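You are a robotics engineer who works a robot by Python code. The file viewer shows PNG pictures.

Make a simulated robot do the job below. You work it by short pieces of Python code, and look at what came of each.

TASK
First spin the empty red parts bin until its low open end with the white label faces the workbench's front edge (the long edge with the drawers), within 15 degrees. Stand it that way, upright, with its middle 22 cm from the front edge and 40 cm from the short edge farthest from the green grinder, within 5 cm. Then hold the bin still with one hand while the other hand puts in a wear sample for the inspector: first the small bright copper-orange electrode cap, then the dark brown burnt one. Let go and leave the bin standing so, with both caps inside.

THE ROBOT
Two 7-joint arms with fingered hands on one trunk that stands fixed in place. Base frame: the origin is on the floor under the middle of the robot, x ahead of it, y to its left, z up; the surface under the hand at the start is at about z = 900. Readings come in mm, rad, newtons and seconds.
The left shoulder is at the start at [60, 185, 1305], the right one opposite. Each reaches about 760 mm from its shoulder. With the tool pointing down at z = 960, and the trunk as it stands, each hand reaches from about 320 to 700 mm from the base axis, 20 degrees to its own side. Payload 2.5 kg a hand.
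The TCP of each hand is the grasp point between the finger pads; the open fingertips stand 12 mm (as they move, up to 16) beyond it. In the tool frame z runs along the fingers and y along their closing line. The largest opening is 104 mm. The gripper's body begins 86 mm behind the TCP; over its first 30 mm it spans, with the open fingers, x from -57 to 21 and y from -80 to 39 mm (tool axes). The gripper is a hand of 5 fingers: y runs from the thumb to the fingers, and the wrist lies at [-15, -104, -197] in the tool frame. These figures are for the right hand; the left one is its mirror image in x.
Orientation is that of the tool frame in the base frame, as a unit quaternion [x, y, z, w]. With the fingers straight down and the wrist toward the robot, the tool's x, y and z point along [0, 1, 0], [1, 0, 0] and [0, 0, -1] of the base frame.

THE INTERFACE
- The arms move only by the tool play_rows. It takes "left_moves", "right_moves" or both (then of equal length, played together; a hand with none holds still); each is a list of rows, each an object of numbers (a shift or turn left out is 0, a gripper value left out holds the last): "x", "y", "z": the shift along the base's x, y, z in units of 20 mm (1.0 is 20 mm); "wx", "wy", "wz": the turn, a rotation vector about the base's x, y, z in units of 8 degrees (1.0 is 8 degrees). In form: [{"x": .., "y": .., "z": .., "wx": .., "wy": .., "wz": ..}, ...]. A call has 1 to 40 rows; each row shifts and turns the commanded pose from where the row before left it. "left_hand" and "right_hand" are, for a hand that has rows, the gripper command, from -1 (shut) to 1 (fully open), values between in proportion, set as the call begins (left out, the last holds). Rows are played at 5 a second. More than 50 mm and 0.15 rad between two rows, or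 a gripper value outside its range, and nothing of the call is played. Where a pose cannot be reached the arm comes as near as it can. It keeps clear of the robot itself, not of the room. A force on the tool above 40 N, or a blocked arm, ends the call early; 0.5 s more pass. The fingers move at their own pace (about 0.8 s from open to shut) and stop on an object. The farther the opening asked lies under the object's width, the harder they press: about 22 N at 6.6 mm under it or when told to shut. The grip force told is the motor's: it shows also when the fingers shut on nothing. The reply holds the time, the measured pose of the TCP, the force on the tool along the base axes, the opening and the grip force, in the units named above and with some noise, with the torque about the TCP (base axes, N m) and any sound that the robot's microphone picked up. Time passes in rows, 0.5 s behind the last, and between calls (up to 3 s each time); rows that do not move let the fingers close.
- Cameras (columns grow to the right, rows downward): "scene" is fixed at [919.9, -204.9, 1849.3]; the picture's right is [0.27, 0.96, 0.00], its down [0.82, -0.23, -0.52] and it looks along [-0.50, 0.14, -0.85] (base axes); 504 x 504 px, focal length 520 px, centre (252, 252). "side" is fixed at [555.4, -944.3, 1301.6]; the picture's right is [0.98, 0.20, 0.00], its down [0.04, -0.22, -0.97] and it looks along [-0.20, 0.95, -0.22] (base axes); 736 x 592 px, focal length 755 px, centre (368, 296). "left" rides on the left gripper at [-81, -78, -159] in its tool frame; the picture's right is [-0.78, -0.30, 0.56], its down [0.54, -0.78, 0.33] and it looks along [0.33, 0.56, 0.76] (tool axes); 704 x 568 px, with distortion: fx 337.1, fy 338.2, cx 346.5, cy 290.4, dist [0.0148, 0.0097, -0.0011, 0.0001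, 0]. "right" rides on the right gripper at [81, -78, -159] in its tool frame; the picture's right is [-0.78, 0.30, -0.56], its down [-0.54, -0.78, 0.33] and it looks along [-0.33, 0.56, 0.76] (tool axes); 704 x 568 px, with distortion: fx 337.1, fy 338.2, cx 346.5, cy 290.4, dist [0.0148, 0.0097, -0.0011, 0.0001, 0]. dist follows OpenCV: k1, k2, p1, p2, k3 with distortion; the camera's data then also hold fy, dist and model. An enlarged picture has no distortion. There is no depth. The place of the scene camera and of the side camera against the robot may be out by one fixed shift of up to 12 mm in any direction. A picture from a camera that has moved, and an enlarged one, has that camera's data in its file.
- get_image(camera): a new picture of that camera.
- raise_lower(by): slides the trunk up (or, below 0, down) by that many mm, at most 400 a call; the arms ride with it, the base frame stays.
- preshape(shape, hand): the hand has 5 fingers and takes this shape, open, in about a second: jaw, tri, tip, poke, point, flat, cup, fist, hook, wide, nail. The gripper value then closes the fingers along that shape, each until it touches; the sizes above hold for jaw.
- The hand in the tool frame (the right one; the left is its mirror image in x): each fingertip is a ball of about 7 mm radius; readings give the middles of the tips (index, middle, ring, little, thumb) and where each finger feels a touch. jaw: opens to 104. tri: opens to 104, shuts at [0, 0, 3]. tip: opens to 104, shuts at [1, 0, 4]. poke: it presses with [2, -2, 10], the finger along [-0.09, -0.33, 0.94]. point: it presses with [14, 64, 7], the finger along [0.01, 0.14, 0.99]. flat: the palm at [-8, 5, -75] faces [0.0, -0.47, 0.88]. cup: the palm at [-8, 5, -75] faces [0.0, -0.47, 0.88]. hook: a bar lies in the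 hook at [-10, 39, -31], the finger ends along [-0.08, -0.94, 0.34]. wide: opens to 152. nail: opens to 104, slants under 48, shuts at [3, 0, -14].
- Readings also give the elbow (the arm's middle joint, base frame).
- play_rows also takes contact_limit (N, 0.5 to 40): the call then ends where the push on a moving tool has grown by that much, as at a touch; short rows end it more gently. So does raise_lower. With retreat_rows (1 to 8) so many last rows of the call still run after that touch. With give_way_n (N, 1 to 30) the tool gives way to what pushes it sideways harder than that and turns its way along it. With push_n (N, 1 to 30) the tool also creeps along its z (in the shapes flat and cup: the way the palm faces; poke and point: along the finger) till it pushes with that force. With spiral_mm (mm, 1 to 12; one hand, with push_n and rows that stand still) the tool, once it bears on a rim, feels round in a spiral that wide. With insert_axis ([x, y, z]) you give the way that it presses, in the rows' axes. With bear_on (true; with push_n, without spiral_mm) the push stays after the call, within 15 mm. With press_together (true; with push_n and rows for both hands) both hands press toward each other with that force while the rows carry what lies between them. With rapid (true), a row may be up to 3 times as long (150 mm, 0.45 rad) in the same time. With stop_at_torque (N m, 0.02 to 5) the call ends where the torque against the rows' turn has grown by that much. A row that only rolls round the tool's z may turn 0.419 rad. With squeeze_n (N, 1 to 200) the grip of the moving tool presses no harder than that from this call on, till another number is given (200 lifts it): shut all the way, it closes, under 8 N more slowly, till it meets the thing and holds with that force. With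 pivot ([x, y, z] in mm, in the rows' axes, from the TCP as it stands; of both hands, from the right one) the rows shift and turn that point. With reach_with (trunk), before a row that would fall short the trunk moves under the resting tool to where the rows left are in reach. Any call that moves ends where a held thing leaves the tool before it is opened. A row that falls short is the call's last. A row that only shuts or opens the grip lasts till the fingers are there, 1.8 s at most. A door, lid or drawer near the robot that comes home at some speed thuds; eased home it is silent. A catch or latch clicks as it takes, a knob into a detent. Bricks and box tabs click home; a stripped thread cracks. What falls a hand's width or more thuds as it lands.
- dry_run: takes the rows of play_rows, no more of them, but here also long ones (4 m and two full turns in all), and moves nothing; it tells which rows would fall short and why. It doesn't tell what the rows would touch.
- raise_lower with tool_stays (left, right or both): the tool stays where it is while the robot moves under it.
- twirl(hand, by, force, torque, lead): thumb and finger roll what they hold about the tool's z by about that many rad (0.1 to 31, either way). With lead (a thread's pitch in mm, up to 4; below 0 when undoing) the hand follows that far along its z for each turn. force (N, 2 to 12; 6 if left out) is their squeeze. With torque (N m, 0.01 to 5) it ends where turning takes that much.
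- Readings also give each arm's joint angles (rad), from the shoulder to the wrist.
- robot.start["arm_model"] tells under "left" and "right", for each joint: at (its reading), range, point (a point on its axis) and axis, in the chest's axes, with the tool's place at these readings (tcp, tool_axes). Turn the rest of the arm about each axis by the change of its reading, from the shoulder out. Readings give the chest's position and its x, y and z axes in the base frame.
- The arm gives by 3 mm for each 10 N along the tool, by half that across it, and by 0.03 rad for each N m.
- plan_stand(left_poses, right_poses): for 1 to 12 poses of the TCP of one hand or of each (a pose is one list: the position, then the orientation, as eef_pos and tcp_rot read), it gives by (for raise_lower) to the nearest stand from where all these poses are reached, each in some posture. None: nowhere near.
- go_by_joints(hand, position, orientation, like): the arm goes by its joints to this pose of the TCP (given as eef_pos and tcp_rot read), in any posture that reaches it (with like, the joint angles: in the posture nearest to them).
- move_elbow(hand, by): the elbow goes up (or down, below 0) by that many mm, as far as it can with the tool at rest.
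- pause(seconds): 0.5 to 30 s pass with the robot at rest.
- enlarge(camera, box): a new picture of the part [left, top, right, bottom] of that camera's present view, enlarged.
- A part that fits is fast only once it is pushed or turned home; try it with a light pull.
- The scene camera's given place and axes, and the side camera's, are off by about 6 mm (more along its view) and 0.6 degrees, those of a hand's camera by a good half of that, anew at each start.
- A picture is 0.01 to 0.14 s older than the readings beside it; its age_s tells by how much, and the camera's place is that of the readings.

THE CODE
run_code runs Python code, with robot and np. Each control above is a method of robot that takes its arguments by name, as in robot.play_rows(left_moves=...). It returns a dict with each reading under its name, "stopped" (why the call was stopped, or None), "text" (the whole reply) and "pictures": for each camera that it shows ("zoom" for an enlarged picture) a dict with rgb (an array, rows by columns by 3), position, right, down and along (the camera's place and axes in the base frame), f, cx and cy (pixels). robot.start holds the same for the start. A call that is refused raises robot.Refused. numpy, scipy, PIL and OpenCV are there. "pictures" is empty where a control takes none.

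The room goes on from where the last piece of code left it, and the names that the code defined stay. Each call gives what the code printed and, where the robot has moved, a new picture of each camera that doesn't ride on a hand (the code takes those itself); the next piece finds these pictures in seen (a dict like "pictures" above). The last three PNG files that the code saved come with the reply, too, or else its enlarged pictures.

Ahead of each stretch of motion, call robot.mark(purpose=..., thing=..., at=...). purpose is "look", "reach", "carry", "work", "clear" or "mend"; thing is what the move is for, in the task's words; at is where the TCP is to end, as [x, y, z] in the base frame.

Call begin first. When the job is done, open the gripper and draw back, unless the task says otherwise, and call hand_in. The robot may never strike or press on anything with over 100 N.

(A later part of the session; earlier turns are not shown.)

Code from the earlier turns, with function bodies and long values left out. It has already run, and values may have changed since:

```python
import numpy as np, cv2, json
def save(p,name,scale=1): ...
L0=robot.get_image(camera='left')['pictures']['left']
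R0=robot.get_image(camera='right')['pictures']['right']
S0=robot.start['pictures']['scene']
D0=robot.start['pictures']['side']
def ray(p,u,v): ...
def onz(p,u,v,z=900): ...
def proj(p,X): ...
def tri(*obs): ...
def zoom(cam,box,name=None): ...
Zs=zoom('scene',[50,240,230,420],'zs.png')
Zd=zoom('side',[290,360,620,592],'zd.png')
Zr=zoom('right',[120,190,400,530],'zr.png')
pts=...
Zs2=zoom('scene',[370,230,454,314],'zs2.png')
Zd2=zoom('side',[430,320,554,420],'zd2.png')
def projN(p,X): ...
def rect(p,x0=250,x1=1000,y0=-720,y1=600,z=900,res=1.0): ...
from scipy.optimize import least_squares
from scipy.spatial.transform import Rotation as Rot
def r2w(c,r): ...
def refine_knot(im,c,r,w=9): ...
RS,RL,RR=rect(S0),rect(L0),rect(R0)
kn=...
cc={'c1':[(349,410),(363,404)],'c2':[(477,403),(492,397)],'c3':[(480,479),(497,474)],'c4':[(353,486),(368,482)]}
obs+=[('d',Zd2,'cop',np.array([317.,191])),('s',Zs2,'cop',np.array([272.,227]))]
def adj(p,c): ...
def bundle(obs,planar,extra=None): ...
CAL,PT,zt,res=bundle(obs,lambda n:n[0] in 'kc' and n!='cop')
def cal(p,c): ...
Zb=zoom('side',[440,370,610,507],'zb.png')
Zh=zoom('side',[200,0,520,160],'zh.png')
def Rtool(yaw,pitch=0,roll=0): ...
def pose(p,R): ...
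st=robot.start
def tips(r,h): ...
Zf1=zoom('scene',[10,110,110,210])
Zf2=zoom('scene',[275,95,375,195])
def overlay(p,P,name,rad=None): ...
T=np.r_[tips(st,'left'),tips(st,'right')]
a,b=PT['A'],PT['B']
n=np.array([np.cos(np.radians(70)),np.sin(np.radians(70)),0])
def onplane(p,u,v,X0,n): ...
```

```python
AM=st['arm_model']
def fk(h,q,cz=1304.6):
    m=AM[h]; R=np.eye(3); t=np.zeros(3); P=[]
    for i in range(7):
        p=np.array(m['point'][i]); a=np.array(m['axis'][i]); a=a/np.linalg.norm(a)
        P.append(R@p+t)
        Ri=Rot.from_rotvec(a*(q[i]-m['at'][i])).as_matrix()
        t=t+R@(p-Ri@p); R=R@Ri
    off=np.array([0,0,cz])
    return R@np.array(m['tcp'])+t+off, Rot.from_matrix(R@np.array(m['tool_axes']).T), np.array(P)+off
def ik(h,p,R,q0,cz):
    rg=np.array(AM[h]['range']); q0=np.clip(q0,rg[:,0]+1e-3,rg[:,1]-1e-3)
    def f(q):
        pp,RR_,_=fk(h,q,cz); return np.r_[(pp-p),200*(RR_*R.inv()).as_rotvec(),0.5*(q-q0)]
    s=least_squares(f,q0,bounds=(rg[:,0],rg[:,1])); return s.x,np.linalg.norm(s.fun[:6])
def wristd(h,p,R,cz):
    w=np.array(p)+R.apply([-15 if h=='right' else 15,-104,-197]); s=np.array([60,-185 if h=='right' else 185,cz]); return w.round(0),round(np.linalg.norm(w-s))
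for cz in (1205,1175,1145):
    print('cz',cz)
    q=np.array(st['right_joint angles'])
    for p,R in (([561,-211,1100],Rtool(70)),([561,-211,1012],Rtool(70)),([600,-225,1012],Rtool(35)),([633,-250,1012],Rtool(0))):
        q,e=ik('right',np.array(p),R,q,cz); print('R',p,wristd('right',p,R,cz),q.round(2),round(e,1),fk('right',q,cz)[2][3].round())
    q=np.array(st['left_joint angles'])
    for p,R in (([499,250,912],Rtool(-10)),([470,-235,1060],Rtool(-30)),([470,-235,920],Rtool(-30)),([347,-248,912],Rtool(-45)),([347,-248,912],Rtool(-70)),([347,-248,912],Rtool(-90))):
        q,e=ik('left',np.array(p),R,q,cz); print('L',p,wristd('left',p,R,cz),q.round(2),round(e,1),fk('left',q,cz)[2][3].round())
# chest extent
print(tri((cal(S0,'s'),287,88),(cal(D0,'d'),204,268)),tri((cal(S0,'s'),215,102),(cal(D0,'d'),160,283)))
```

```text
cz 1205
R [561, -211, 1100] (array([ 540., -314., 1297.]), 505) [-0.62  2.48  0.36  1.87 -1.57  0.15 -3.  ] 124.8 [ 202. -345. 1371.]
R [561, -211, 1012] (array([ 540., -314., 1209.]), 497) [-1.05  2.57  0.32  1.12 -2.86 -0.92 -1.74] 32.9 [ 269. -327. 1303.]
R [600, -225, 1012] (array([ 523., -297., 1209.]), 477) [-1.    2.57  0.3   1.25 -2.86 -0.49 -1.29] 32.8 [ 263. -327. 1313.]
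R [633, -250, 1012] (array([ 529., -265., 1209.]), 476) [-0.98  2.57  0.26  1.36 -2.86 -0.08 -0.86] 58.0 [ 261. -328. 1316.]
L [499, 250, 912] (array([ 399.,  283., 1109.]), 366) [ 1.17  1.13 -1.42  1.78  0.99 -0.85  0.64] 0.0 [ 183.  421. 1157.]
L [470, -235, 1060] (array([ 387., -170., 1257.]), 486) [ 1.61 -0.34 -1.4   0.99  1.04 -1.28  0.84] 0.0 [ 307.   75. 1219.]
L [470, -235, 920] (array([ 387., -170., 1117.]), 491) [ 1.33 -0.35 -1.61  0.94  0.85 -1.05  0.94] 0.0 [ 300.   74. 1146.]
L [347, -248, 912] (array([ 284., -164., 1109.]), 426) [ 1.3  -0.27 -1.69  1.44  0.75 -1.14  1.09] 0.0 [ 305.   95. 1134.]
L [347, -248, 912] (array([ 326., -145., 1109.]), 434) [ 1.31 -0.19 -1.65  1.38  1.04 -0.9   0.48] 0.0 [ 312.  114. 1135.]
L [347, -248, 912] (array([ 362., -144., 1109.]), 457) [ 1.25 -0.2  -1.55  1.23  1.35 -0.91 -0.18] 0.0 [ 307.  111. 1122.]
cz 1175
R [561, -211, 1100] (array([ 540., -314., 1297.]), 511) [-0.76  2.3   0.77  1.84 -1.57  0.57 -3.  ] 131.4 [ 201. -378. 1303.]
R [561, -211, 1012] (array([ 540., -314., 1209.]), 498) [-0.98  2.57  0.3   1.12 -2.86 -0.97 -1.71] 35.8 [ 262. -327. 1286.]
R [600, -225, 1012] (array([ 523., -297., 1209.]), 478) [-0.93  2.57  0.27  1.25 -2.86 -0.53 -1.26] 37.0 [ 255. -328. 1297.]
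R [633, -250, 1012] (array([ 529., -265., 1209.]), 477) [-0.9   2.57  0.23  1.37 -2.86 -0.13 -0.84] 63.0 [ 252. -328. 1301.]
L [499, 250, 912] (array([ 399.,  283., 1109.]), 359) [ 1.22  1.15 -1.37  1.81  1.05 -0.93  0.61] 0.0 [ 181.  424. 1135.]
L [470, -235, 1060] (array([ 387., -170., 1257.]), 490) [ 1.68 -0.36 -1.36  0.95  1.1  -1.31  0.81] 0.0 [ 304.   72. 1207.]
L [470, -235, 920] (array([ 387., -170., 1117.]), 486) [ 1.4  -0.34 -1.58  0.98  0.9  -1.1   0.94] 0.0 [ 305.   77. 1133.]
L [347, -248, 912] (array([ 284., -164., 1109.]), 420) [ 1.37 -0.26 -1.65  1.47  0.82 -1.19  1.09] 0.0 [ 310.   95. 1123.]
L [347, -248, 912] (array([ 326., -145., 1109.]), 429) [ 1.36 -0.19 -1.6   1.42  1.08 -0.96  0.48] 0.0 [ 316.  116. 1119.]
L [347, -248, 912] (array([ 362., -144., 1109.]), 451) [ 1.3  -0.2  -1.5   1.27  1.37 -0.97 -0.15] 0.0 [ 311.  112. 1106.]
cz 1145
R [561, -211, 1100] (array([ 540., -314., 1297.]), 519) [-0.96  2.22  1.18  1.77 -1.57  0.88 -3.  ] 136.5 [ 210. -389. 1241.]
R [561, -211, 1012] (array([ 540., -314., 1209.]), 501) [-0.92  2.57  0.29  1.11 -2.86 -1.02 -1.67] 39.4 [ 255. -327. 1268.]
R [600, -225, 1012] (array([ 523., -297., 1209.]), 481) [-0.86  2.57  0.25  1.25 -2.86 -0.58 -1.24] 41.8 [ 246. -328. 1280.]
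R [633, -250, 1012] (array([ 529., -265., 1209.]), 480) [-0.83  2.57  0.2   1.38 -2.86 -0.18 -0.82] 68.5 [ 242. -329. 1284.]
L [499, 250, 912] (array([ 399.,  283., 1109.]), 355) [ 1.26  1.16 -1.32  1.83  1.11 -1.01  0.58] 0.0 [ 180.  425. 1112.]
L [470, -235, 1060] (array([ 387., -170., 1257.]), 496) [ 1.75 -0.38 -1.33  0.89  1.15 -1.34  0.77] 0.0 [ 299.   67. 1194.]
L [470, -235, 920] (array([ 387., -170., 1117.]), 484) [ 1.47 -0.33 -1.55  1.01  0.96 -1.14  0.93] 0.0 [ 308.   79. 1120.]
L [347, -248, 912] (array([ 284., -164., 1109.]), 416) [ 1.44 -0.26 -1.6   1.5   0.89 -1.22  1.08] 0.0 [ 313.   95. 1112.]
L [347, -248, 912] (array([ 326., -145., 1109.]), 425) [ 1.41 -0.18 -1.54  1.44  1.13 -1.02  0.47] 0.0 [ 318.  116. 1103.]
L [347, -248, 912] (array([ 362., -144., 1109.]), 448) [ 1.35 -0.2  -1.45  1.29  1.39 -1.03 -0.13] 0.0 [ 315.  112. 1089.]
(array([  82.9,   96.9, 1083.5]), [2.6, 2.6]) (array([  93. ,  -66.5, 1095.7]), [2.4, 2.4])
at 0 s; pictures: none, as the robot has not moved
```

```python
from scipy.interpolate import CubicSpline, PchipInterpolator
from scipy.spatial.transform import Slerp, RotationSpline
def rows_from(P,Rs):
    rows=[]
    for i in range(1,len(P)):
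        d=(np.array(P[i])-np.array(P[i-1]))/20; w=np.degrees((Rs[i]*Rs[i-1].inv()).as_rotvec())/8
        rows.append(dict(zip(('x','y','z','wx','wy','wz'),map(float,np.r_[d,w]))))
    return rows
def line(p0,R0_,p1,R1,n):
    s=np.linspace(0,1,n+1); sl=Slerp([0,1],Rot.concatenate([R0_,R1]))
    return [np.array(p0)+(np.array(p1)-np.array(p0))*a for a in s],[sl(a) for a in s]
def cur(r,h): return np.array(r[h+'_eef_pos']),Rot.from_quat(r[h+'_tcp_rot'])
p0,Rr0=cur(st,'right')
rows=rows_from(*line(p0,Rr0,[561,-211,1112],Rtool(70),12))
print(robot.dry_run(right_moves=rows)['text'])
rng=np.random.default_rng(0)
rg=np.array(AM['right']['range'])
for p,R in (([353.8,-316.4,1215],Rtool(0)),([561,-211,1070],Rtool(70)),([633,-250,1012],Rtool(0))):
    print(p); sols=[]
    for i in range(25):
        q,e=ik('right',np.array(p),R,rng.uniform(rg[:,0],rg[:,1]),1205)
        if e<1: sols.append(q)
    for q in sorted(sols,key=lambda q:(q[5]>0,q[0])): print('  ',q.round(2),fk('right',q,1205)[2][3].round())
```

```text
right hand would fall short: row 5, 6, 7, 8, 9, 10, 11, 12 (row 5: joint 1, 7 at its end (1 is at the shoulder); short by 17.0 mm and 0.07 rad; another posture of the arm reaches the last pose; with reach_with the robot looks for a place from which the rows are in reach)
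right fingertips at the last pose, as now bent (base frame): [[576.0, -154.0, 1109.0], [592.0, -159.0, 1108.0], [608.0, -165.0, 1112.0], [621.0, -172.0, 1131.0], [541.0, -266.0, 1110.0]]
[353.8, -316.4, 1215]
   [-0.74  1.68  1.57  2.02  1.67 -1.73  0.56] [  93. -451. 1241.]
   [ 0.1   1.74  0.65  2.02  1.75 -1.6   0.54] [  70. -449. 1264.]
   [ 0.41  2.57 -0.23  2.02  2.47 -0.84  0.08] [ -11. -336. 1418.]
   [ 0.47  2.07  0.06  2.02  1.98 -1.25  0.44] [  19. -421. 1330.]
   [ 1.28  1.27 -0.28  2.02  1.5  -2.01  0.57] [ 147. -441. 1199.]
   [ 1.28  1.27 -0.28  2.02  1.5  -2.01  0.57] [ 147. -441. 1199.]
   [ 2.85 -0.4   2.05  2.02 -2.04 -1.18 -1.38] [ 143.  -96. 1447.]
   [ 2.85 -0.4   2.05  2.02 -2.04 -1.18 -1.38] [ 143.  -96. 1447.]
   [ 2.97 -0.33  2.18  2.02 -2.15 -1.06 -1.3 ] [ 117. -112. 1460.]
   [-0.47  1.68  1.28  2.02 -1.45  1.7  -2.58] [  87. -451. 1247.]
   [ 0.01  1.72  0.76  2.02 -1.41  1.62 -2.59] [  74. -450. 1260.]
   [ 0.46  2.    0.12  2.02 -1.22  1.32 -2.67] [  27. -430. 1317.]
   [ 0.47  2.26 -0.06  2.02 -1.01  1.08 -2.8 ] [   1. -395. 1365.]
   [ 1.96 -0.4   1.09  2.02  1.64  2.01  1.6 ] [ 293.  -96. 1309.]
   [ 2.11  1.46 -1.26  2.02 -1.49  1.76 -2.58] [  99. -451. 1236.]
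   [ 2.85 -0.4   2.05  2.02  1.1   1.18  1.76] [ 143.  -96. 1447.]
[561, -211, 1070]
   [ 1.48  0.62 -1.01  0.84  1.73 -1.55 -1.  ] [ 289. -329. 1195.]
   [ 1.49  0.63 -1.04  0.84  1.75 -1.54 -1.01] [ 289. -329. 1196.]
   [ 1.6   0.66 -1.33  0.84  1.97 -1.45 -1.03] [ 284. -336. 1216.]
   [ 1.72  0.67 -1.61  0.84  2.19 -1.36 -1.08] [ 281. -338. 1237.]
   [-1.15  2.56  0.81  0.84 -0.34  1.21  1.85] [ 280. -320. 1288.]
   [-1.15  2.56  0.81  0.84 -0.34  1.21  1.85] [ 280. -320. 1288.]
   [-1.15  2.57  0.8   0.84 -0.33  1.21  1.85] [ 280. -320. 1288.]
   [-1.15  2.57  0.8   0.84 -0.33  1.21  1.85] [ 280. -320. 1288.]
   [ 1.28  0.37 -0.19  0.84 -2.14  1.86  2.07] [ 308. -279. 1152.]
   [ 1.29  0.16  0.28  0.84 -2.68  2.01  1.9 ] [ 321. -234. 1150.]
   [ 1.47  0.62 -0.99  0.84 -1.43  1.56  2.14] [ 290. -328. 1193.]
   [ 1.49 -0.09  1.04  0.84  2.68  2.01  1.53] [ 330. -177. 1193.]
   [ 1.56  0.65 -1.23  0.84 -1.25  1.48  2.12] [ 286. -334. 1209.]
   [ 1.72 -0.15  1.62  0.84  2.08  1.84  1.34] [ 327. -165. 1244.]
   [ 1.91 -0.09  2.11  0.84  1.6   1.64  1.29] [ 318. -178. 1286.]
   [ 2.02 -0.    2.44  0.84  1.28  1.49  1.31] [ 310. -198. 1309.]
[633, -250, 1012]
   [ 1.04  0.21 -0.02  1.08  0.2  -1.48 -0.08] [ 298. -240. 1089.]
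   [ 1.05  0.11  0.16  1.08  0.03 -1.49 -0.19] [ 302. -216. 1089.]
   [ 1.05  0.3  -0.19  1.08  0.35 -1.46  0.01] [ 295. -262. 1094.]
   [ 1.06  0.07  0.22  1.08 -0.03 -1.5  -0.23] [ 304. -208. 1090.]
   [ 1.07  0.36 -0.28  1.08  0.44 -1.43  0.07] [ 293. -274. 1098.]
   [ 1.08  0.4  -0.38  1.08  0.52 -1.41  0.11] [ 291. -284. 1104.]
   [ 1.1  -0.05  0.44  1.08 -0.23 -1.48 -0.36] [ 309. -180. 1098.]
   [ 1.27  0.61 -0.92  1.08  0.91 -1.23  0.33] [ 283. -327. 1147.]
   [ 1.87  0.63 -2.17  1.08  1.7  -0.74  0.49] [ 281. -330. 1262.]
   [ 2.02 -0.12  2.57  1.08 -1.99 -0.6  -0.84] [ 310. -163. 1308.]
   [ 1.11 -0.08  0.49  1.08  2.86  1.47  2.75] [ 310. -173. 1101.]
   [ 1.23 -0.23  0.85  1.08  2.56  1.38  2.57] [ 316. -137. 1130.]
   [ 1.4  -0.33  1.21  1.08  2.28  1.26  2.42] [ 319. -116. 1168.]
   [ 1.76 -0.33  1.93  1.08  1.77  0.94  2.25] [ 318. -116. 1247.]
   [ 1.82 -0.3   2.05  1.08  1.67  0.88  2.24] [ 317. -121. 1260.]
   [ 2.02 -0.12  2.57  1.08  1.16  0.6   2.3 ] [ 310. -163. 1308.]
   [ 2.02  0.5  -2.57  1.08 -1.05  0.56 -2.76] [ 286. -304. 1296.]
   [ 2.02  0.5  -2.57  1.08 -1.05  0.56 -2.76] [ 286. -304. 1296.]
at 0 s; pictures: scene, side
```

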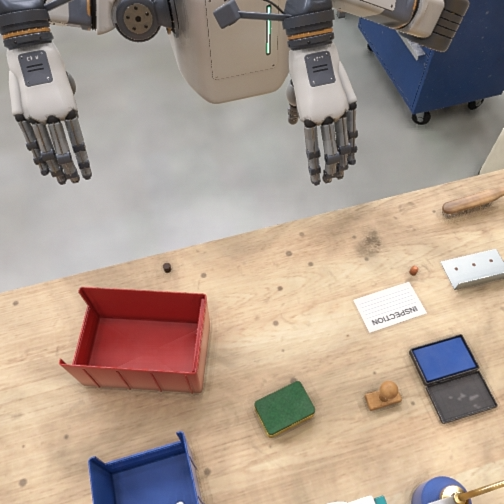

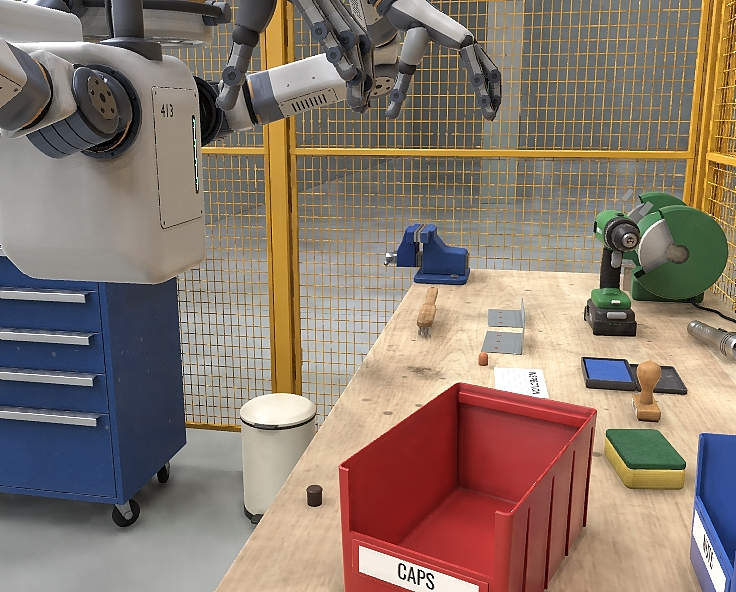

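```python
q0=np.array(st['right_joint angles'])
for cz,zt_ in ((1205,1075),(1230,1075),(1305,1175)):
    qg,e=ik('right',np.array([561,-211,zt_]),Rtool(70),np.array([1.6,0.66,-1.33,0.84,1.97,-1.45,-1.03]),cz)
    print(cz,qg.round(2),e)
    for s in np.linspace(0,1,11):
        p,R,J=fk('right',q0+(qg-q0)*s,cz); print('  ',p.round(),R.apply([0,0,1]).round(2),R.apply([0,1,0]).round(2),J[3].round(),J[5].round())
```

```text
1205 [ 1.61  0.66 -1.33  0.83  1.97 -1.46 -1.03] 5.9268158972913286e-05
   [ 354. -316. 1214.] [-0.  0. -1.] [ 1.  0. -0.] [  52. -444. 1284.] [ 250. -331. 1412.]
   [ 382. -249. 1258.] [ 0.07  0.62 -0.78] [ 1.   -0.03  0.06] [  58. -452. 1252.] [ 265. -381. 1395.]
   [ 410. -236. 1347.] [ 0.11  0.97 -0.2 ] [ 0.99 -0.11  0.02] [  72. -455. 1223.] [ 285. -420. 1369.]
   [ 447. -293. 1429.] [0.16 0.87 0.47] [ 0.99 -0.1  -0.13] [  93. -454. 1198.] [ 313. -446. 1338.]
   [ 500. -390. 1453.] [0.27 0.39 0.88] [ 0.95  0.04 -0.31] [ 119. -448. 1179.] [ 346. -458. 1306.]
   [ 567. -476. 1404.] [ 0.46 -0.19  0.87] [ 0.87  0.29 -0.4 ] [ 148. -438. 1166.] [ 384. -455. 1278.]
   [ 631. -505. 1302.] [ 0.66 -0.58  0.48] [ 0.75  0.54 -0.37] [ 180. -424. 1162.] [ 422. -439. 1257.]
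   [ 668. -469. 1189.] [ 0.75 -0.66 -0.08] [ 0.62  0.74 -0.26] [ 211. -406. 1166.] [ 459. -413. 1246.]
   [ 665. -386. 1103.] [ 0.65 -0.49 -0.58] [ 0.51  0.85 -0.14] [ 240. -385. 1177.] [ 492. -382. 1244.]
   [ 624. -291. 1064.] [ 0.37 -0.22 -0.9 ] [ 0.42  0.9  -0.04] [ 265. -361. 1195.] [ 519. -348. 1253.]
   [ 561. -211. 1075.] [ 0. -0. -1.] [0.34 0.94 0.  ] [ 285. -335. 1219.] [ 539. -314. 1272.]
1230 [ 1.56  0.68 -1.33  0.86  1.97 -1.41 -1.05] 0.0001917596649520543
   [ 354. -316. 1239.] [-0.  0. -1.] [ 1.  0. -0.] [  52. -444. 1309.] [ 250. -331. 1437.]
   [ 381. -249. 1279.] [ 0.06  0.62 -0.78] [ 1.   -0.03  0.05] [  58. -452. 1278.] [ 265. -380. 1419.]
   [ 410. -234. 1366.] [ 0.1   0.97 -0.21] [ 1.   -0.1   0.01] [  72. -455. 1249.] [ 287. -419. 1392.]
   [ 448. -287. 1445.] [0.15 0.88 0.45] [ 0.98 -0.09 -0.15] [  92. -454. 1223.] [ 314. -444. 1359.]
   [ 502. -382. 1469.] [0.27 0.42 0.87] [ 0.95  0.05 -0.32] [ 117. -448. 1204.] [ 347. -455. 1326.]
   [ 569. -466. 1420.] [ 0.47 -0.15  0.87] [ 0.86  0.29 -0.41] [ 146. -439. 1190.] [ 384. -452. 1296.]
   [ 632. -498. 1318.] [ 0.67 -0.55  0.5 ] [ 0.74  0.55 -0.39] [ 176. -425. 1184.] [ 421. -437. 1273.]
   [ 668. -465. 1203.] [ 0.76 -0.65 -0.06] [ 0.61  0.74 -0.28] [ 207. -408. 1186.] [ 458. -412. 1258.]
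   [ 664. -385. 1112.] [ 0.66 -0.49 -0.57] [ 0.5   0.85 -0.15] [ 236. -387. 1195.] [ 491. -381. 1253.]
   [ 623. -292. 1068.] [ 0.38 -0.22 -0.9 ] [ 0.42  0.91 -0.05] [ 262. -364. 1211.] [ 518. -348. 1258.]
   [ 561. -211. 1075.] [-0. -0. -1.] [ 0.34  0.94 -0.  ] [ 283. -339. 1232.] [ 539. -314. 1272.]
1305 [ 1.61  0.66 -1.33  0.83  1.97 -1.46 -1.03] 5.9268158972913286e-05
   [ 354. -316. 1314.] [-0.  0. -1.] [ 1.  0. -0.] [  52. -444. 1384.] [ 250. -331. 1512.]
   [ 382. -249. 1358.] [ 0.07  0.62 -0.78] [ 1.   -0.03  0.06] [  58. -452. 1352.] [ 265. -381. 1495.]
   [ 410. -236. 1447.] [ 0.11  0.97 -0.2 ] [ 0.99 -0.11  0.02] [  72. -455. 1323.] [ 285. -420. 1469.]
   [ 447. -293. 1529.] [0.16 0.87 0.47] [ 0.99 -0.1  -0.13] [  93. -454. 1298.] [ 313. -446. 1438.]
   [ 500. -390. 1553.] [0.27 0.39 0.88] [ 0.95  0.04 -0.31] [ 119. -448. 1279.] [ 346. -458. 1406.]
   [ 567. -476. 1504.] [ 0.46 -0.19  0.87] [ 0.87  0.29 -0.4 ] [ 148. -438. 1266.] [ 384. -455. 1378.]
   [ 631. -505. 1402.] [ 0.66 -0.58  0.48] [ 0.75  0.54 -0.37] [ 180. -424. 1262.] [ 422. -439. 1357.]
   [ 668. -469. 1289.] [ 0.75 -0.66 -0.08] [ 0.62  0.74 -0.26] [ 211. -406. 1266.] [ 459. -413. 1346.]
   [ 665. -386. 1203.] [ 0.65 -0.49 -0.58] [ 0.51  0.85 -0.14] [ 240. -385. 1277.] [ 492. -382. 1344.]
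   [ 624. -291. 1164.] [ 0.37 -0.22 -0.9 ] [ 0.42  0.9  -0.04] [ 265. -361. 1295.] [ 519. -348. 1353.]
   [ 561. -211. 1175.] [ 0. -0. -1.] [0.34 0.94 0.  ] [ 285. -335. 1319.] [ 539. -314. 1372.]
at 0 s; pictures: none, as the robot has not moved
```

```python
def show(r,hs=('left','right')):
    print('t',r['time_s'],'stopped',r['stopped'],'chest',r.get('chest position'))
    for h in hs:
        p,R=cur(r,h); y=R.apply([0,1,0])
        print(h,p,'yaw %.1f'%np.degrees(np.arctan2(y[1],y[0])),'z',R.apply([0,0,1]).round(3),'F',r[h+'_ft_force'],'T',r[h+'_torque'],'w',r[h+'_width'],'g',r[h+'_grasp_force'],'q',r[h+'_joint angles'],'elb',r[h+'_elbow'])
robot.mark(purpose='reach',thing='red parts bin',at=[560,-215,1012])
r=robot.raise_lower(by=-100); show(r)
qg,e=ik('right',np.array([560,-215,1095]),Rtool(70),np.array([1.6,0.66,-1.33,0.84,1.97,-1.45,-1.03]),r['chest position'][2]); print(qg,e)
try:
    r=robot.go_by_joints(hand='right',position=[560,-215,1095],orientation=[float(v) for v in Rtool(70).as_quat()],like=[float(v) for v in qg]); show(r); print(r['text'])
except robot.Refused as ex: print('refused',ex)
R1=robot.get_image(camera='right')['pictures']['right']; save(R1,'r1.png')
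```

```text
t 1.8 stopped None chest [0.8, -0.4, 1205.2]
left [ 446.6   -2.9 1206.4] yaw 0.1 z [ 0.    -0.003 -1.   ] F [-0.5, -0.3, -0.1] T [0.02, 0.01, 0.01] w 103.6 g 0.0 q [1.81, 0.267, -1.105, 1.669, 1.19, -1.934, 1.239] elb [314.7, 238.0, 1279.1]
right [ 353.8 -316.2 1214.2] yaw 0.1 z [ 0.  0. -1.] F [0.0, -0.2, -0.3] T [0.01, 0.02, 0.01] w 103.6 g 0.0 q [0.339, 1.84, 0.346, 2.016, -1.326, 1.487, -2.621] elb [54.9, -443.5, 1282.2]
[ 1.655  0.649 -1.325  0.796  1.972 -1.504 -1.031] 0.00035124444984582044
t 7.2 stopped None chest [-0.2, 0.4, 1209.9]
left [ 446.7   -2.8 1205.9] yaw 0.0 z [ 0.    -0.003 -1.   ] F [-0.1, 0.0, -0.2] T [0.02, 0.01, 0.02] w 103.6 g 0.0 q [1.796, 0.271, -1.108, 1.684, 1.182, -1.93, 1.248] elb [314.8, 241.7, 1275.9]
right [ 559.5 -214.7 1094.6] yaw 70.1 z [ 0.  0. -1.] F [0.5, 0.7, -1.0] T [-0.01, 0.01, -0.03] w 103.6 g 0.1 q [1.595, 0.641, -1.197, 0.805, 1.873, -1.534, -1.018] elb [286.6, -336.5, 1221.4]
time_s: 7.2
left_eef_pos: [446.7, -2.8, 1205.9]
left_tcp_rot: [0.707, 0.707, -0.001, 0.001]
left_ft_force: [-0.1, 0.0, -0.2]
left_torque: [0.02, 0.01, 0.02]
left_width: 103.6
left_grasp_force: 0.0
left_shape: jaw
left_fingertips: [[-6.3, 57.5, 3.5], [11.2, 59.2, 3.6], [28.3, 60.2, -0.5], [42.8, 57.4, -19.0], [0.0, -59.2, 2.0]]
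left_joint angles: [1.796, 0.271, -1.108, 1.684, 1.182, -1.93, 1.248]
left_elbow: [314.8, 241.7, 1275.9]
right_eef_pos: [559.5, -214.7, 1094.6]
right_tcp_rot: [0.173, 0.985, 0.0, 0.0]
right_ft_force: [0.5, 0.7, -1.0]
right_torque: [-0.01, 0.01, -0.03]
right_width: 103.6
right_grasp_force: 0.1
right_shape: jaw
right_fingertips: [[6.2, 57.7, 2.6], [-11.0, 59.6, 3.8], [-28.4, 59.2, 0.4], [-43.0, 57.4, -18.2], [0.0, -59.0, 2.1]]
right_joint angles: [1.595, 0.641, -1.197, 0.805, 1.873, -1.534, -1.018]
right_elbow: [286.6, -336.5, 1221.4]
trunk travel left (down, up): [-600.0, 340.0]
chest position: [-0.2, 0.4, 1209.9]
chest axes: [[1.0, 0.0, -0.0001], [0.0, 1.0, 0.0], [0.0001, 0.0, 1.0]]
at 7 s; pictures: scene, side, r1.png
```

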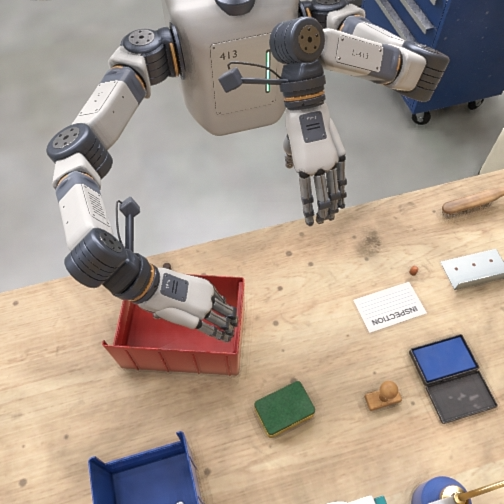

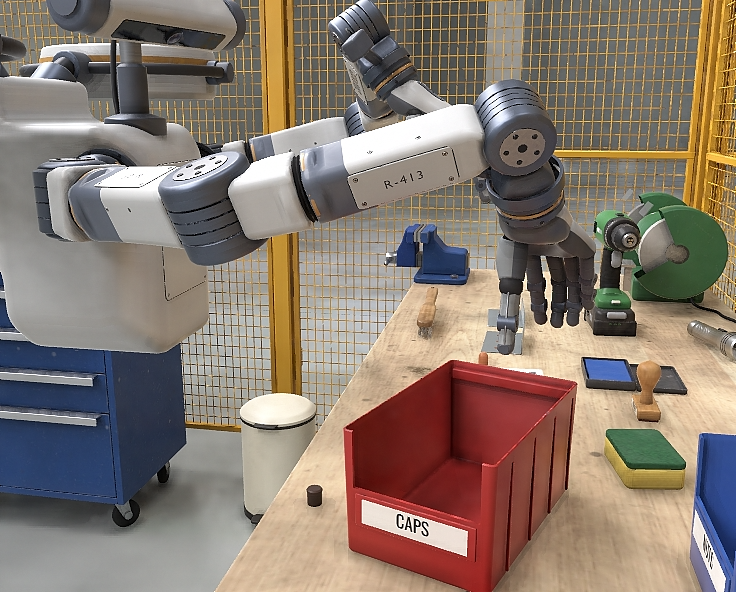

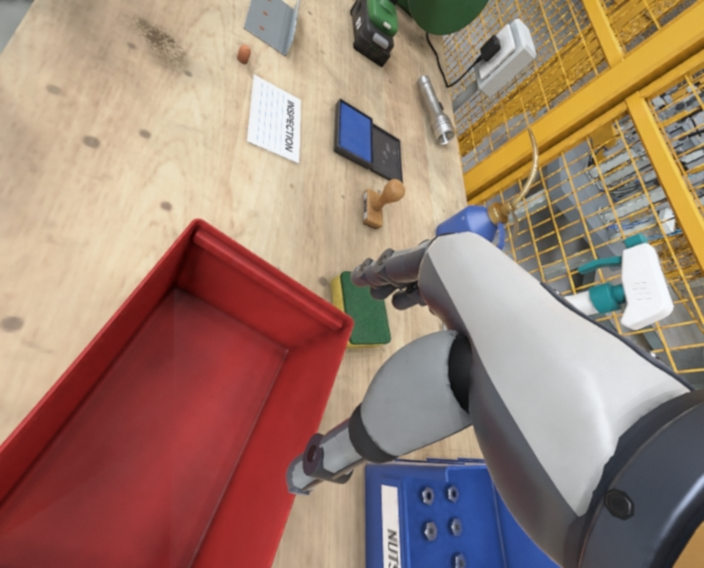

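```python
Zs=zoom('scene',[90,240,270,420],'zs.png')
Zd=zoom('side',[290,340,620,592],'zd.png')
S1=seen['scene'];D1=seen['side']
d1=np.abs(S1['rgb'].astype(int)-S0['rgb']).max(2); d2=np.abs(D1['rgb'].astype(int)-D0['rgb']).max(2)
im=np.zeros((592,1240),np.uint8); im[:504,:504]=np.clip(d1*3,0,255); im[:,504:]=np.clip(d2*3,0,255); save(im,'diff.png')
```

```text
at 7 s; pictures: zs.png, zd.png, diff.png
```

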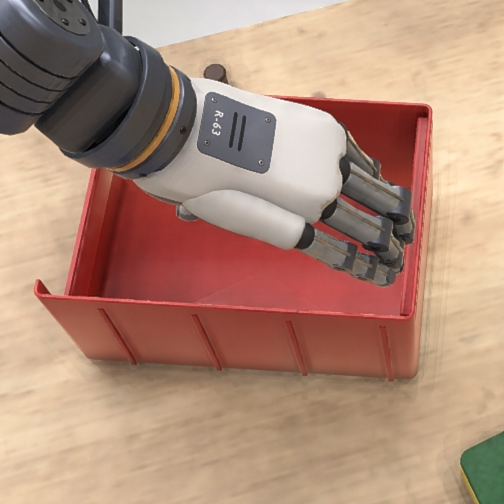

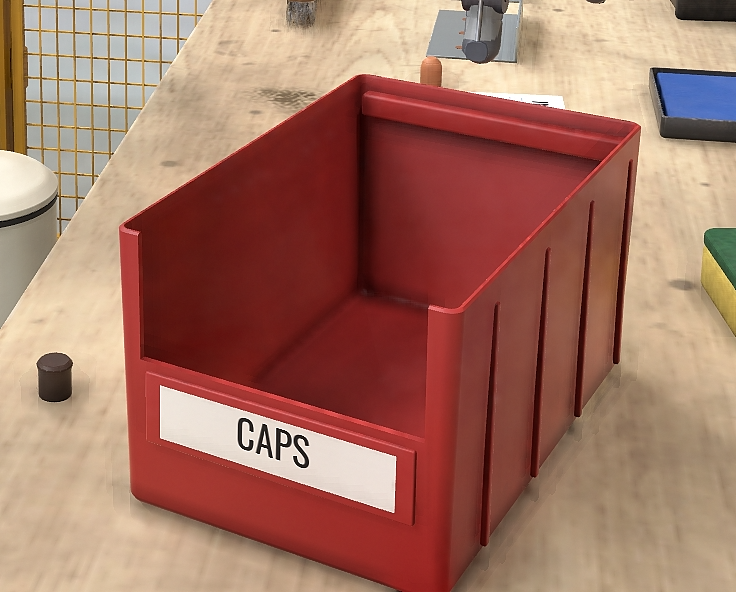

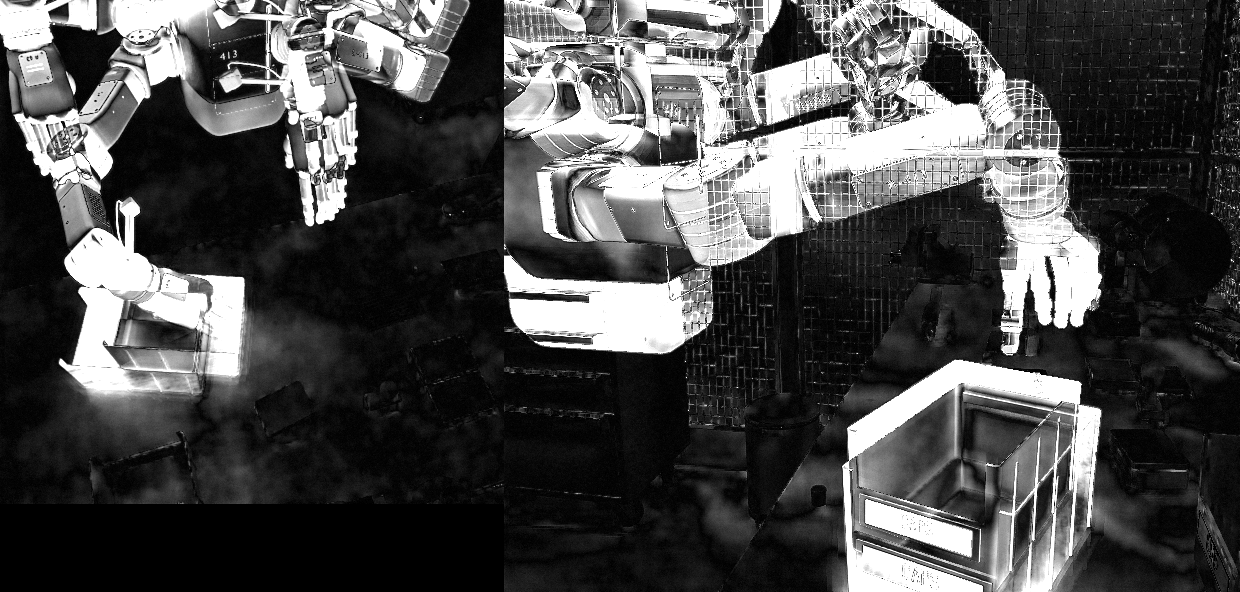

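```python
cs,cd,cr=cal(Zs,'s'),cal(Zd,'d'),R1
A_=tri((cs,430,105),(cd,360,75),(cr,196,219));B_=tri((cs,413,318),(cd,640,124),(cr,354,322));C_=tri((cs,36,294),(cd,461,311))
D_=onz(cd,121,227,1025)
print(A_,B_,C_,D_)
A_,B_,C_=A_[0],B_[0],C_[0]
cen=(A_+B_+C_+D_)/4; ax=((A_+B_)-(C_+D_))/2; th=np.degrees(np.arctan2(ax[1],ax[0])); print(cen,th,np.linalg.norm(ax),np.linalg.norm(A_-B_),np.linalg.norm(C_-D_))
print('back mid',(A_+B_)/2,'AB normal',np.degrees(np.arctan2(*(A_-B_)[[1,0]]))-90)
for p in (R1,):
    print(onz(p,196,219,1024),onz(p,354,322,1024), onz(p,244,54,912))
```

```text
(array([ 477. , -113.1, 1024.2]), [1.4, 0.8, 1.9]) (array([ 616. , -162.7, 1023.9]), [2.3, 0.7, 2.5]) (array([ 537.3, -379.1, 1024.5]), [0.5, 0.5]) [ 399.187 -327.841 1025.   ]
[ 507.372 -245.685 1024.4  ] 70.04803406448349 229.3366925270264 147.58472143145443 147.3194275026501
back mid [ 546.5  -137.9  1024.05] AB normal 70.36184479648219
[ 476.879 -115.177 1024.   ] [ 616.638 -165.199 1024.   ] [499.898 244.909 912.   ]
at 7 s; pictures: none, as the robot has not moved
```

```python
from math import comb
def bez(C,s):
    C=np.array(C,float); n=len(C)-1
    return sum(comb(n,i)*((1-s)**(n-i)*s**i)[:,None]*C[i] for i in range(n+1))
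def ease(n,a=0.25,b=0.35):
    t=np.linspace(0,1,2001); v=np.minimum(1,np.minimum(np.sin(np.pi/2*np.clip(t/a,0,1)),np.sin(np.pi/2*np.clip((1-t)/b,0,1))))+0.08
    s=np.cumsum(v); s=(s-s[0])/(s[-1]-s[0]); return np.interp(np.linspace(0,1,n+1),t,s)
def path(C,Ra,Rb,n,rs=(0,1),a=0.25,b=0.35):
    u=np.linspace(0,1,1001); X=bez(C,u); L=np.r_[0,np.cumsum(np.linalg.norm(np.diff(X,axis=0),axis=1))]; L/=L[-1]
    s=ease(n,a,b); P=np.stack([np.interp(s,L,X[:,k]) for k in range(3)],1)
    sl=Slerp([0,1],Rot.concatenate([Ra,Rb])); w=np.clip((s-rs[0])/(rs[1]-rs[0]),0,1); w=0.5*w+0.5*(w*w*(3-2*w))
    return P,[sl(x) for x in w]
def chk(rows):
    return max(20*np.linalg.norm([q['x'],q['y'],q['z']]) for q in rows),max(np.radians(8)*np.linalg.norm([q['wx'],q['wy'],q['wz']]) for q in rows)
def gv(w): return float(np.clip(2*w/104-1,-1,1))
p0,Ra=cur(r,'right'); G=np.array([545.3,-142.8,1012.5])
P,Rs=path([p0,[546,-146,1096],[545.3,-142.8,1085],G],Ra,Rtool(70.2),9)
rows=rows_from(P,Rs); print(P.round(),chk(rows))
def spin(G,th0,c0,c1,n):
    s=ease(n,0.25,0.3); off=Rot.from_euler('z',-th0,degrees=True).apply(G-np.r_[c0,0])
    P=[];Rs=[]
    for a in s:
        th=th0*(1-a); k=min(1,a/0.6); k=k*k*(3-2*k); c=np.array(c0)+(np.array(c1)-np.array(c0))*k
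        P.append(np.r_[c,0]+Rot.from_euler('z',th,degrees=True).apply(off)); Rs.append(Rtool(th))
    return P,Rs
P2,Rs2=spin(G,70.2,[507.4,-246.5],[521,-250],14)
d=robot.dry_run(right_moves=rows+rows_from(P2,Rs2)); print(d['text'])
if 'fall short' not in d['text'] or 'no row' in d['text']:
    robot.mark(purpose='reach',thing='red parts bin',at=G.tolist())
    r=robot.play_rows(right_moves=rows,right_hand=gv(56)); show(r)
    R2=robot.get_image(camera='right')['pictures']['right']; save(R2,'r2.png')
    Z=zoom('side',[420,270,610,430],'zd.png')
```

```text
[[ 560. -215. 1095.]
 [ 558. -207. 1095.]
 [ 555. -191. 1094.]
 [ 551. -173. 1092.]
 [ 548. -156. 1084.]
 [ 546. -147. 1068.]
 [ 545. -144. 1049.]
 [ 545. -143. 1031.]
 [ 545. -143. 1018.]
 [ 545. -143. 1012.]] (np.float64(19.03146764770335), np.float64(0.0003718204144608818))
every row is in reach
right fingertips at the last pose, as now bent (base frame): [[690.0, -245.0, 1010.0], [691.0, -262.0, 1009.0], [691.0, -279.0, 1013.0], [689.0, -294.0, 1032.0], [573.0, -251.0, 1011.0]]
t 9.4 stopped None chest [1.1, 0.1, 1204.8]
left [ 446.8   -2.  1205.7] yaw 0.1 z [ 0.    -0.003 -1.   ] F [0.4, -0.3, 0.0] T [-0.02, -0.04, -0.04] w 103.6 g 0.1 q [1.806, 0.265, -1.103, 1.67, 1.187, -1.936, 1.239] elb [316.9, 239.9, 1277.6]
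right [ 547.7 -143.2 1013.6] yaw 70.1 z [-0.    -0.002 -1.   ] F [-0.3, 0.4, 0.3] T [-0.02, -0.01, 0.0] w 55.3 g 0.1 q [1.422, 0.667, -1.265, 1.133, 1.838, -1.258, -0.827] elb [279.5, -335.9, 1177.1]
at 9 s; pictures: scene, side, r2.png, zd.png
```

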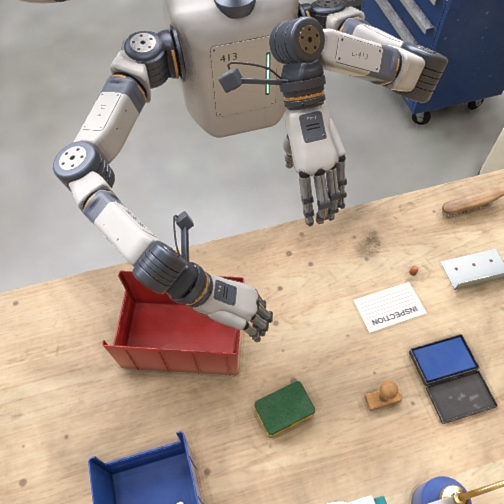

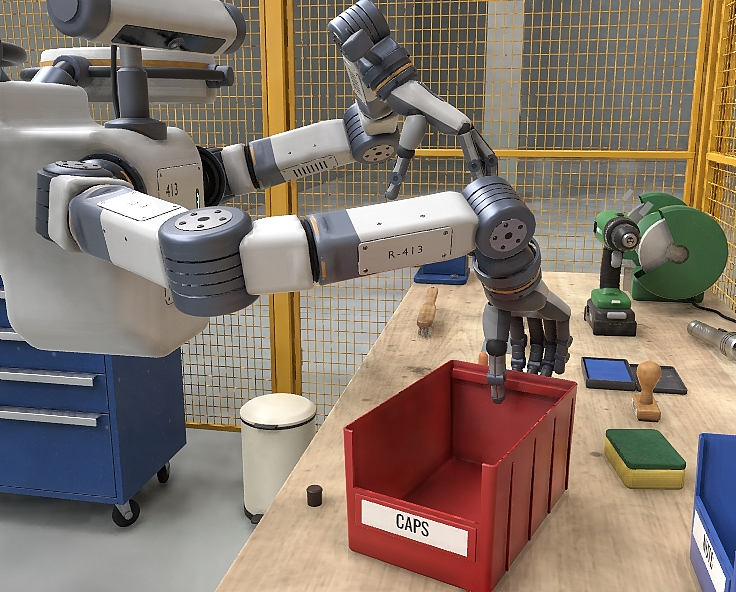

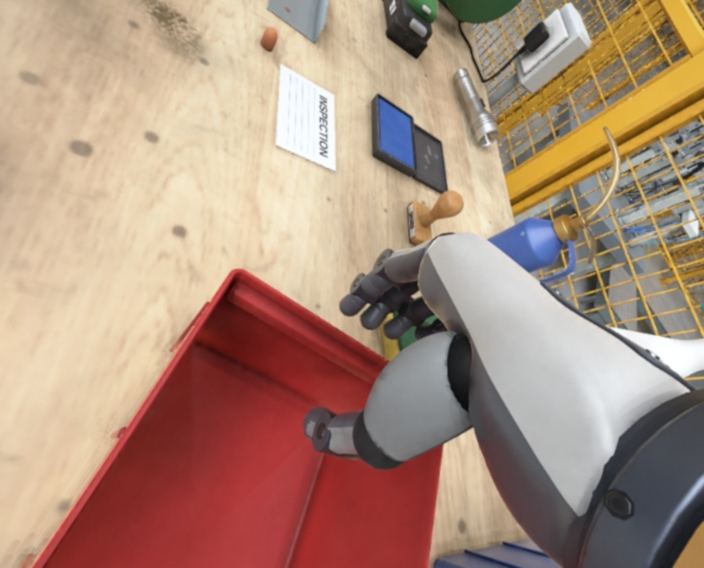

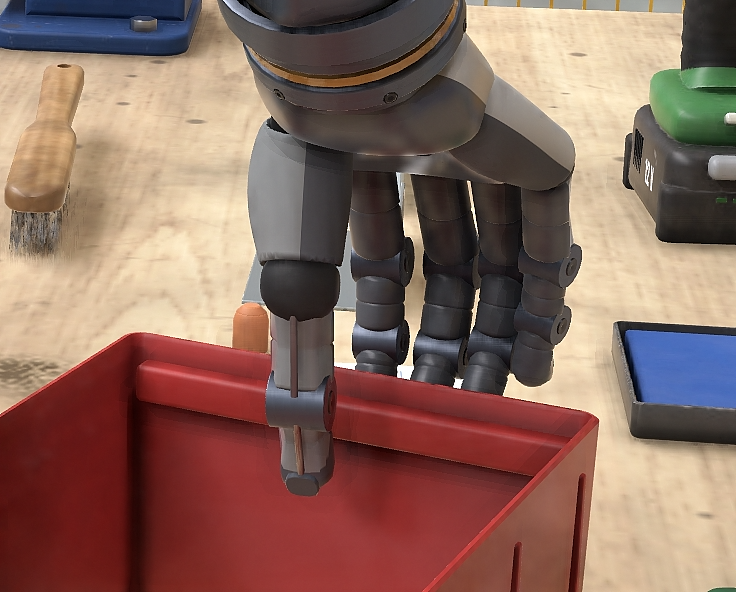

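```python
Z0={'x':0.0}
r=robot.play_rows(right_moves=[{'z':-0.05},{'z':-0.04},Z0,Z0],right_hand=-1); show(r); print(r['text'])
R3=robot.get_image(camera='right')['pictures']['right']; save(R3,'r3.png')
Z=zoom('side',[330,270,640,592],'zd.png')
```

```text
t 12.8 stopped None chest [1.0, 0.1, 1204.8]
left [ 446.8   -1.9 1205.6] yaw 0.1 z [ 0.    -0.003 -1.   ] F [0.4, 0.0, 0.2] T [0.02, -0.03, 0.01] w 103.6 g 0.0 q [1.806, 0.265, -1.103, 1.67, 1.187, -1.936, 1.239] elb [316.9, 239.9, 1277.6]
right [ 545.5 -144.3 1009.9] yaw 70.2 z [-0.002  0.    -1.   ] F [0.3, 0.1, 1.1] T [0.02, 0.06, 0.1] w 3.4 g 22.0 q [1.419, 0.667, -1.265, 1.131, 1.838, -1.258, -0.834] elb [279.8, -336.5, 1175.8]
time_s: 12.8
left_eef_pos: [446.8, -1.9, 1205.6]
left_tcp_rot: [0.707, 0.708, -0.001, 0.001]
left_ft_force: [0.4, 0.0, 0.2]
left_mean force: [0.31, -0.03, -0.25]
left_torque: [0.02, -0.03, 0.01]
left_width: 103.6
left_grasp_force: 0.0
left_shape: jaw
left_fingertips: [[-6.3, 57.5, 3.5], [11.2, 59.2, 3.6], [28.3, 60.2, -0.5], [42.8, 57.4, -19.0], [0.0, -59.2, 2.0]]
left_joint angles: [1.806, 0.265, -1.103, 1.67, 1.187, -1.936, 1.239]
left_elbow: [316.9, 239.9, 1277.6]
right_eef_pos: [545.5, -144.3, 1009.9]
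right_tcp_rot: [0.172, 0.985, 0.0, -0.001]
right_ft_force: [0.3, 0.1, 1.1]
right_mean force: [0.14, 0.03, -0.16]
right_torque: [0.02, 0.06, 0.1]
right_width: 3.4
right_grasp_force: 22.0
right_shape: jaw
right_fingertips: [[6.6, 8.4, 3.0], [-11.7, 7.8, 3.2], [-26.9, 7.4, -0.4], [-43.1, 6.8, -11.3], [0.7, -4.5, 1.6]]
right_touch: [[7.5, 4.0, 3.3], [-11.0, 2.9, 2.8], [-26.2, 2.0, -0.3], [-41.9, 1.7, -12.5], [-0.3, 1.4, 2.5]]
right_joint angles: [1.419, 0.667, -1.265, 1.131, 1.838, -1.258, -0.834]
right_elbow: [279.8, -336.5, 1175.8]
right joints allow a turn about the tool's z of: [2.269, -0.524]
trunk travel left (down, up): [-600.0, 340.0]
chest position: [1.0, 0.1, 1204.8]
chest axes: [[1.0, 0.0, -0.0001], [0.0, 1.0, 0.0], [0.0001, 0.0, 1.0]]
at 13 s; pictures: scene, side, r3.png, zd.png
```

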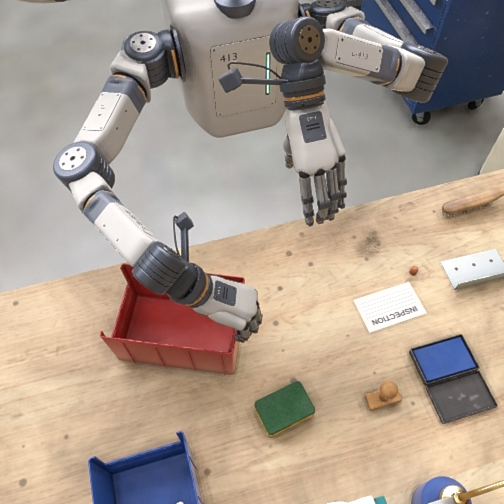

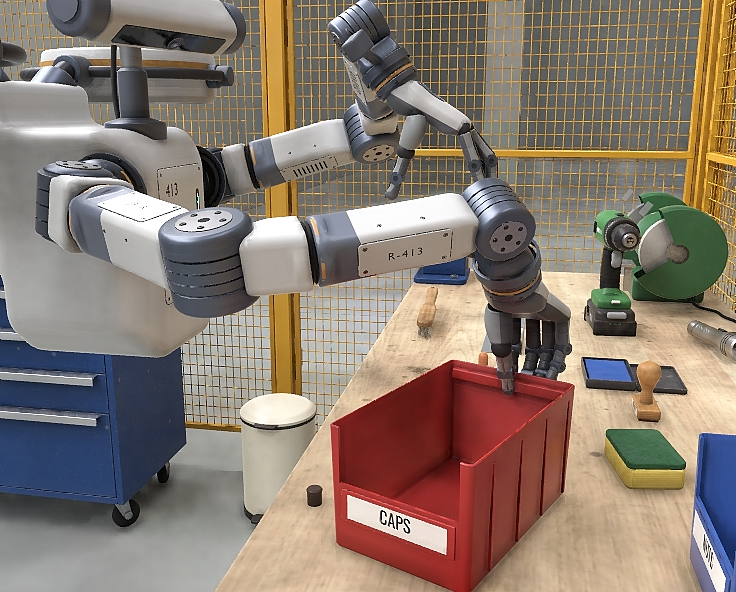

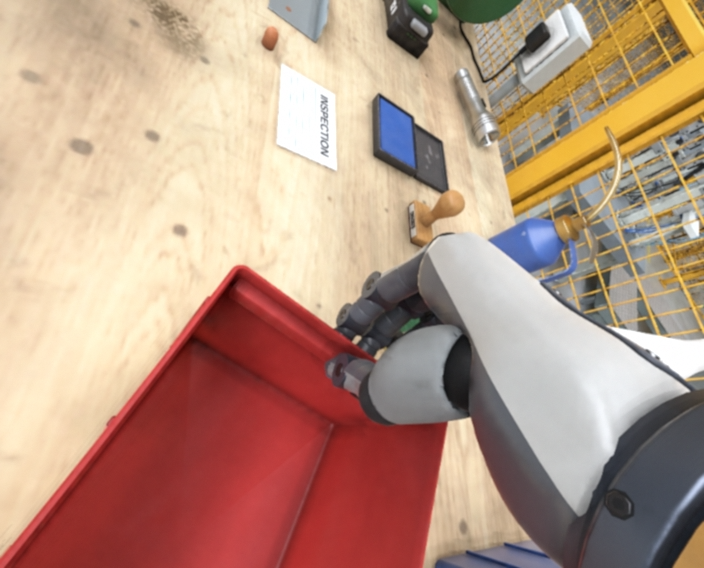

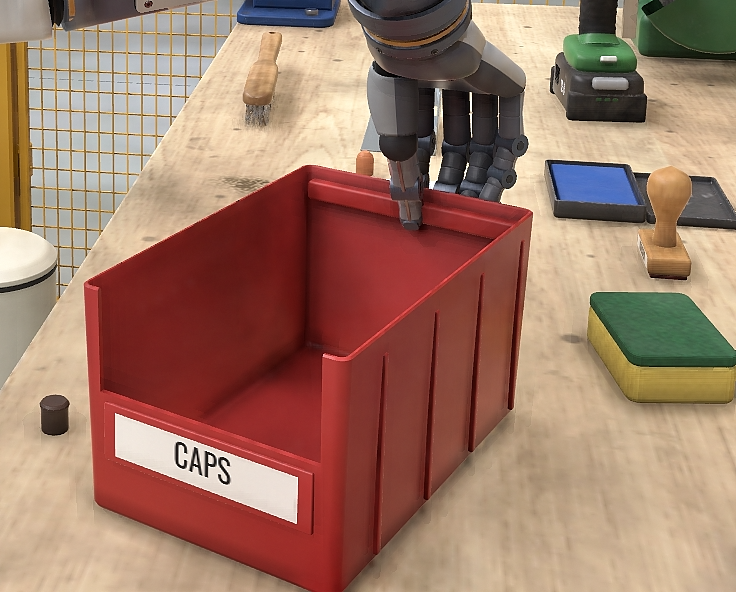

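```python
Zs=zoom('scene',[90,240,270,420],'zs.png')
Zd=zoom('side',[290,340,620,592],'zd.png')
```

```text
at 13 s; pictures: zs.png, zd.png
```

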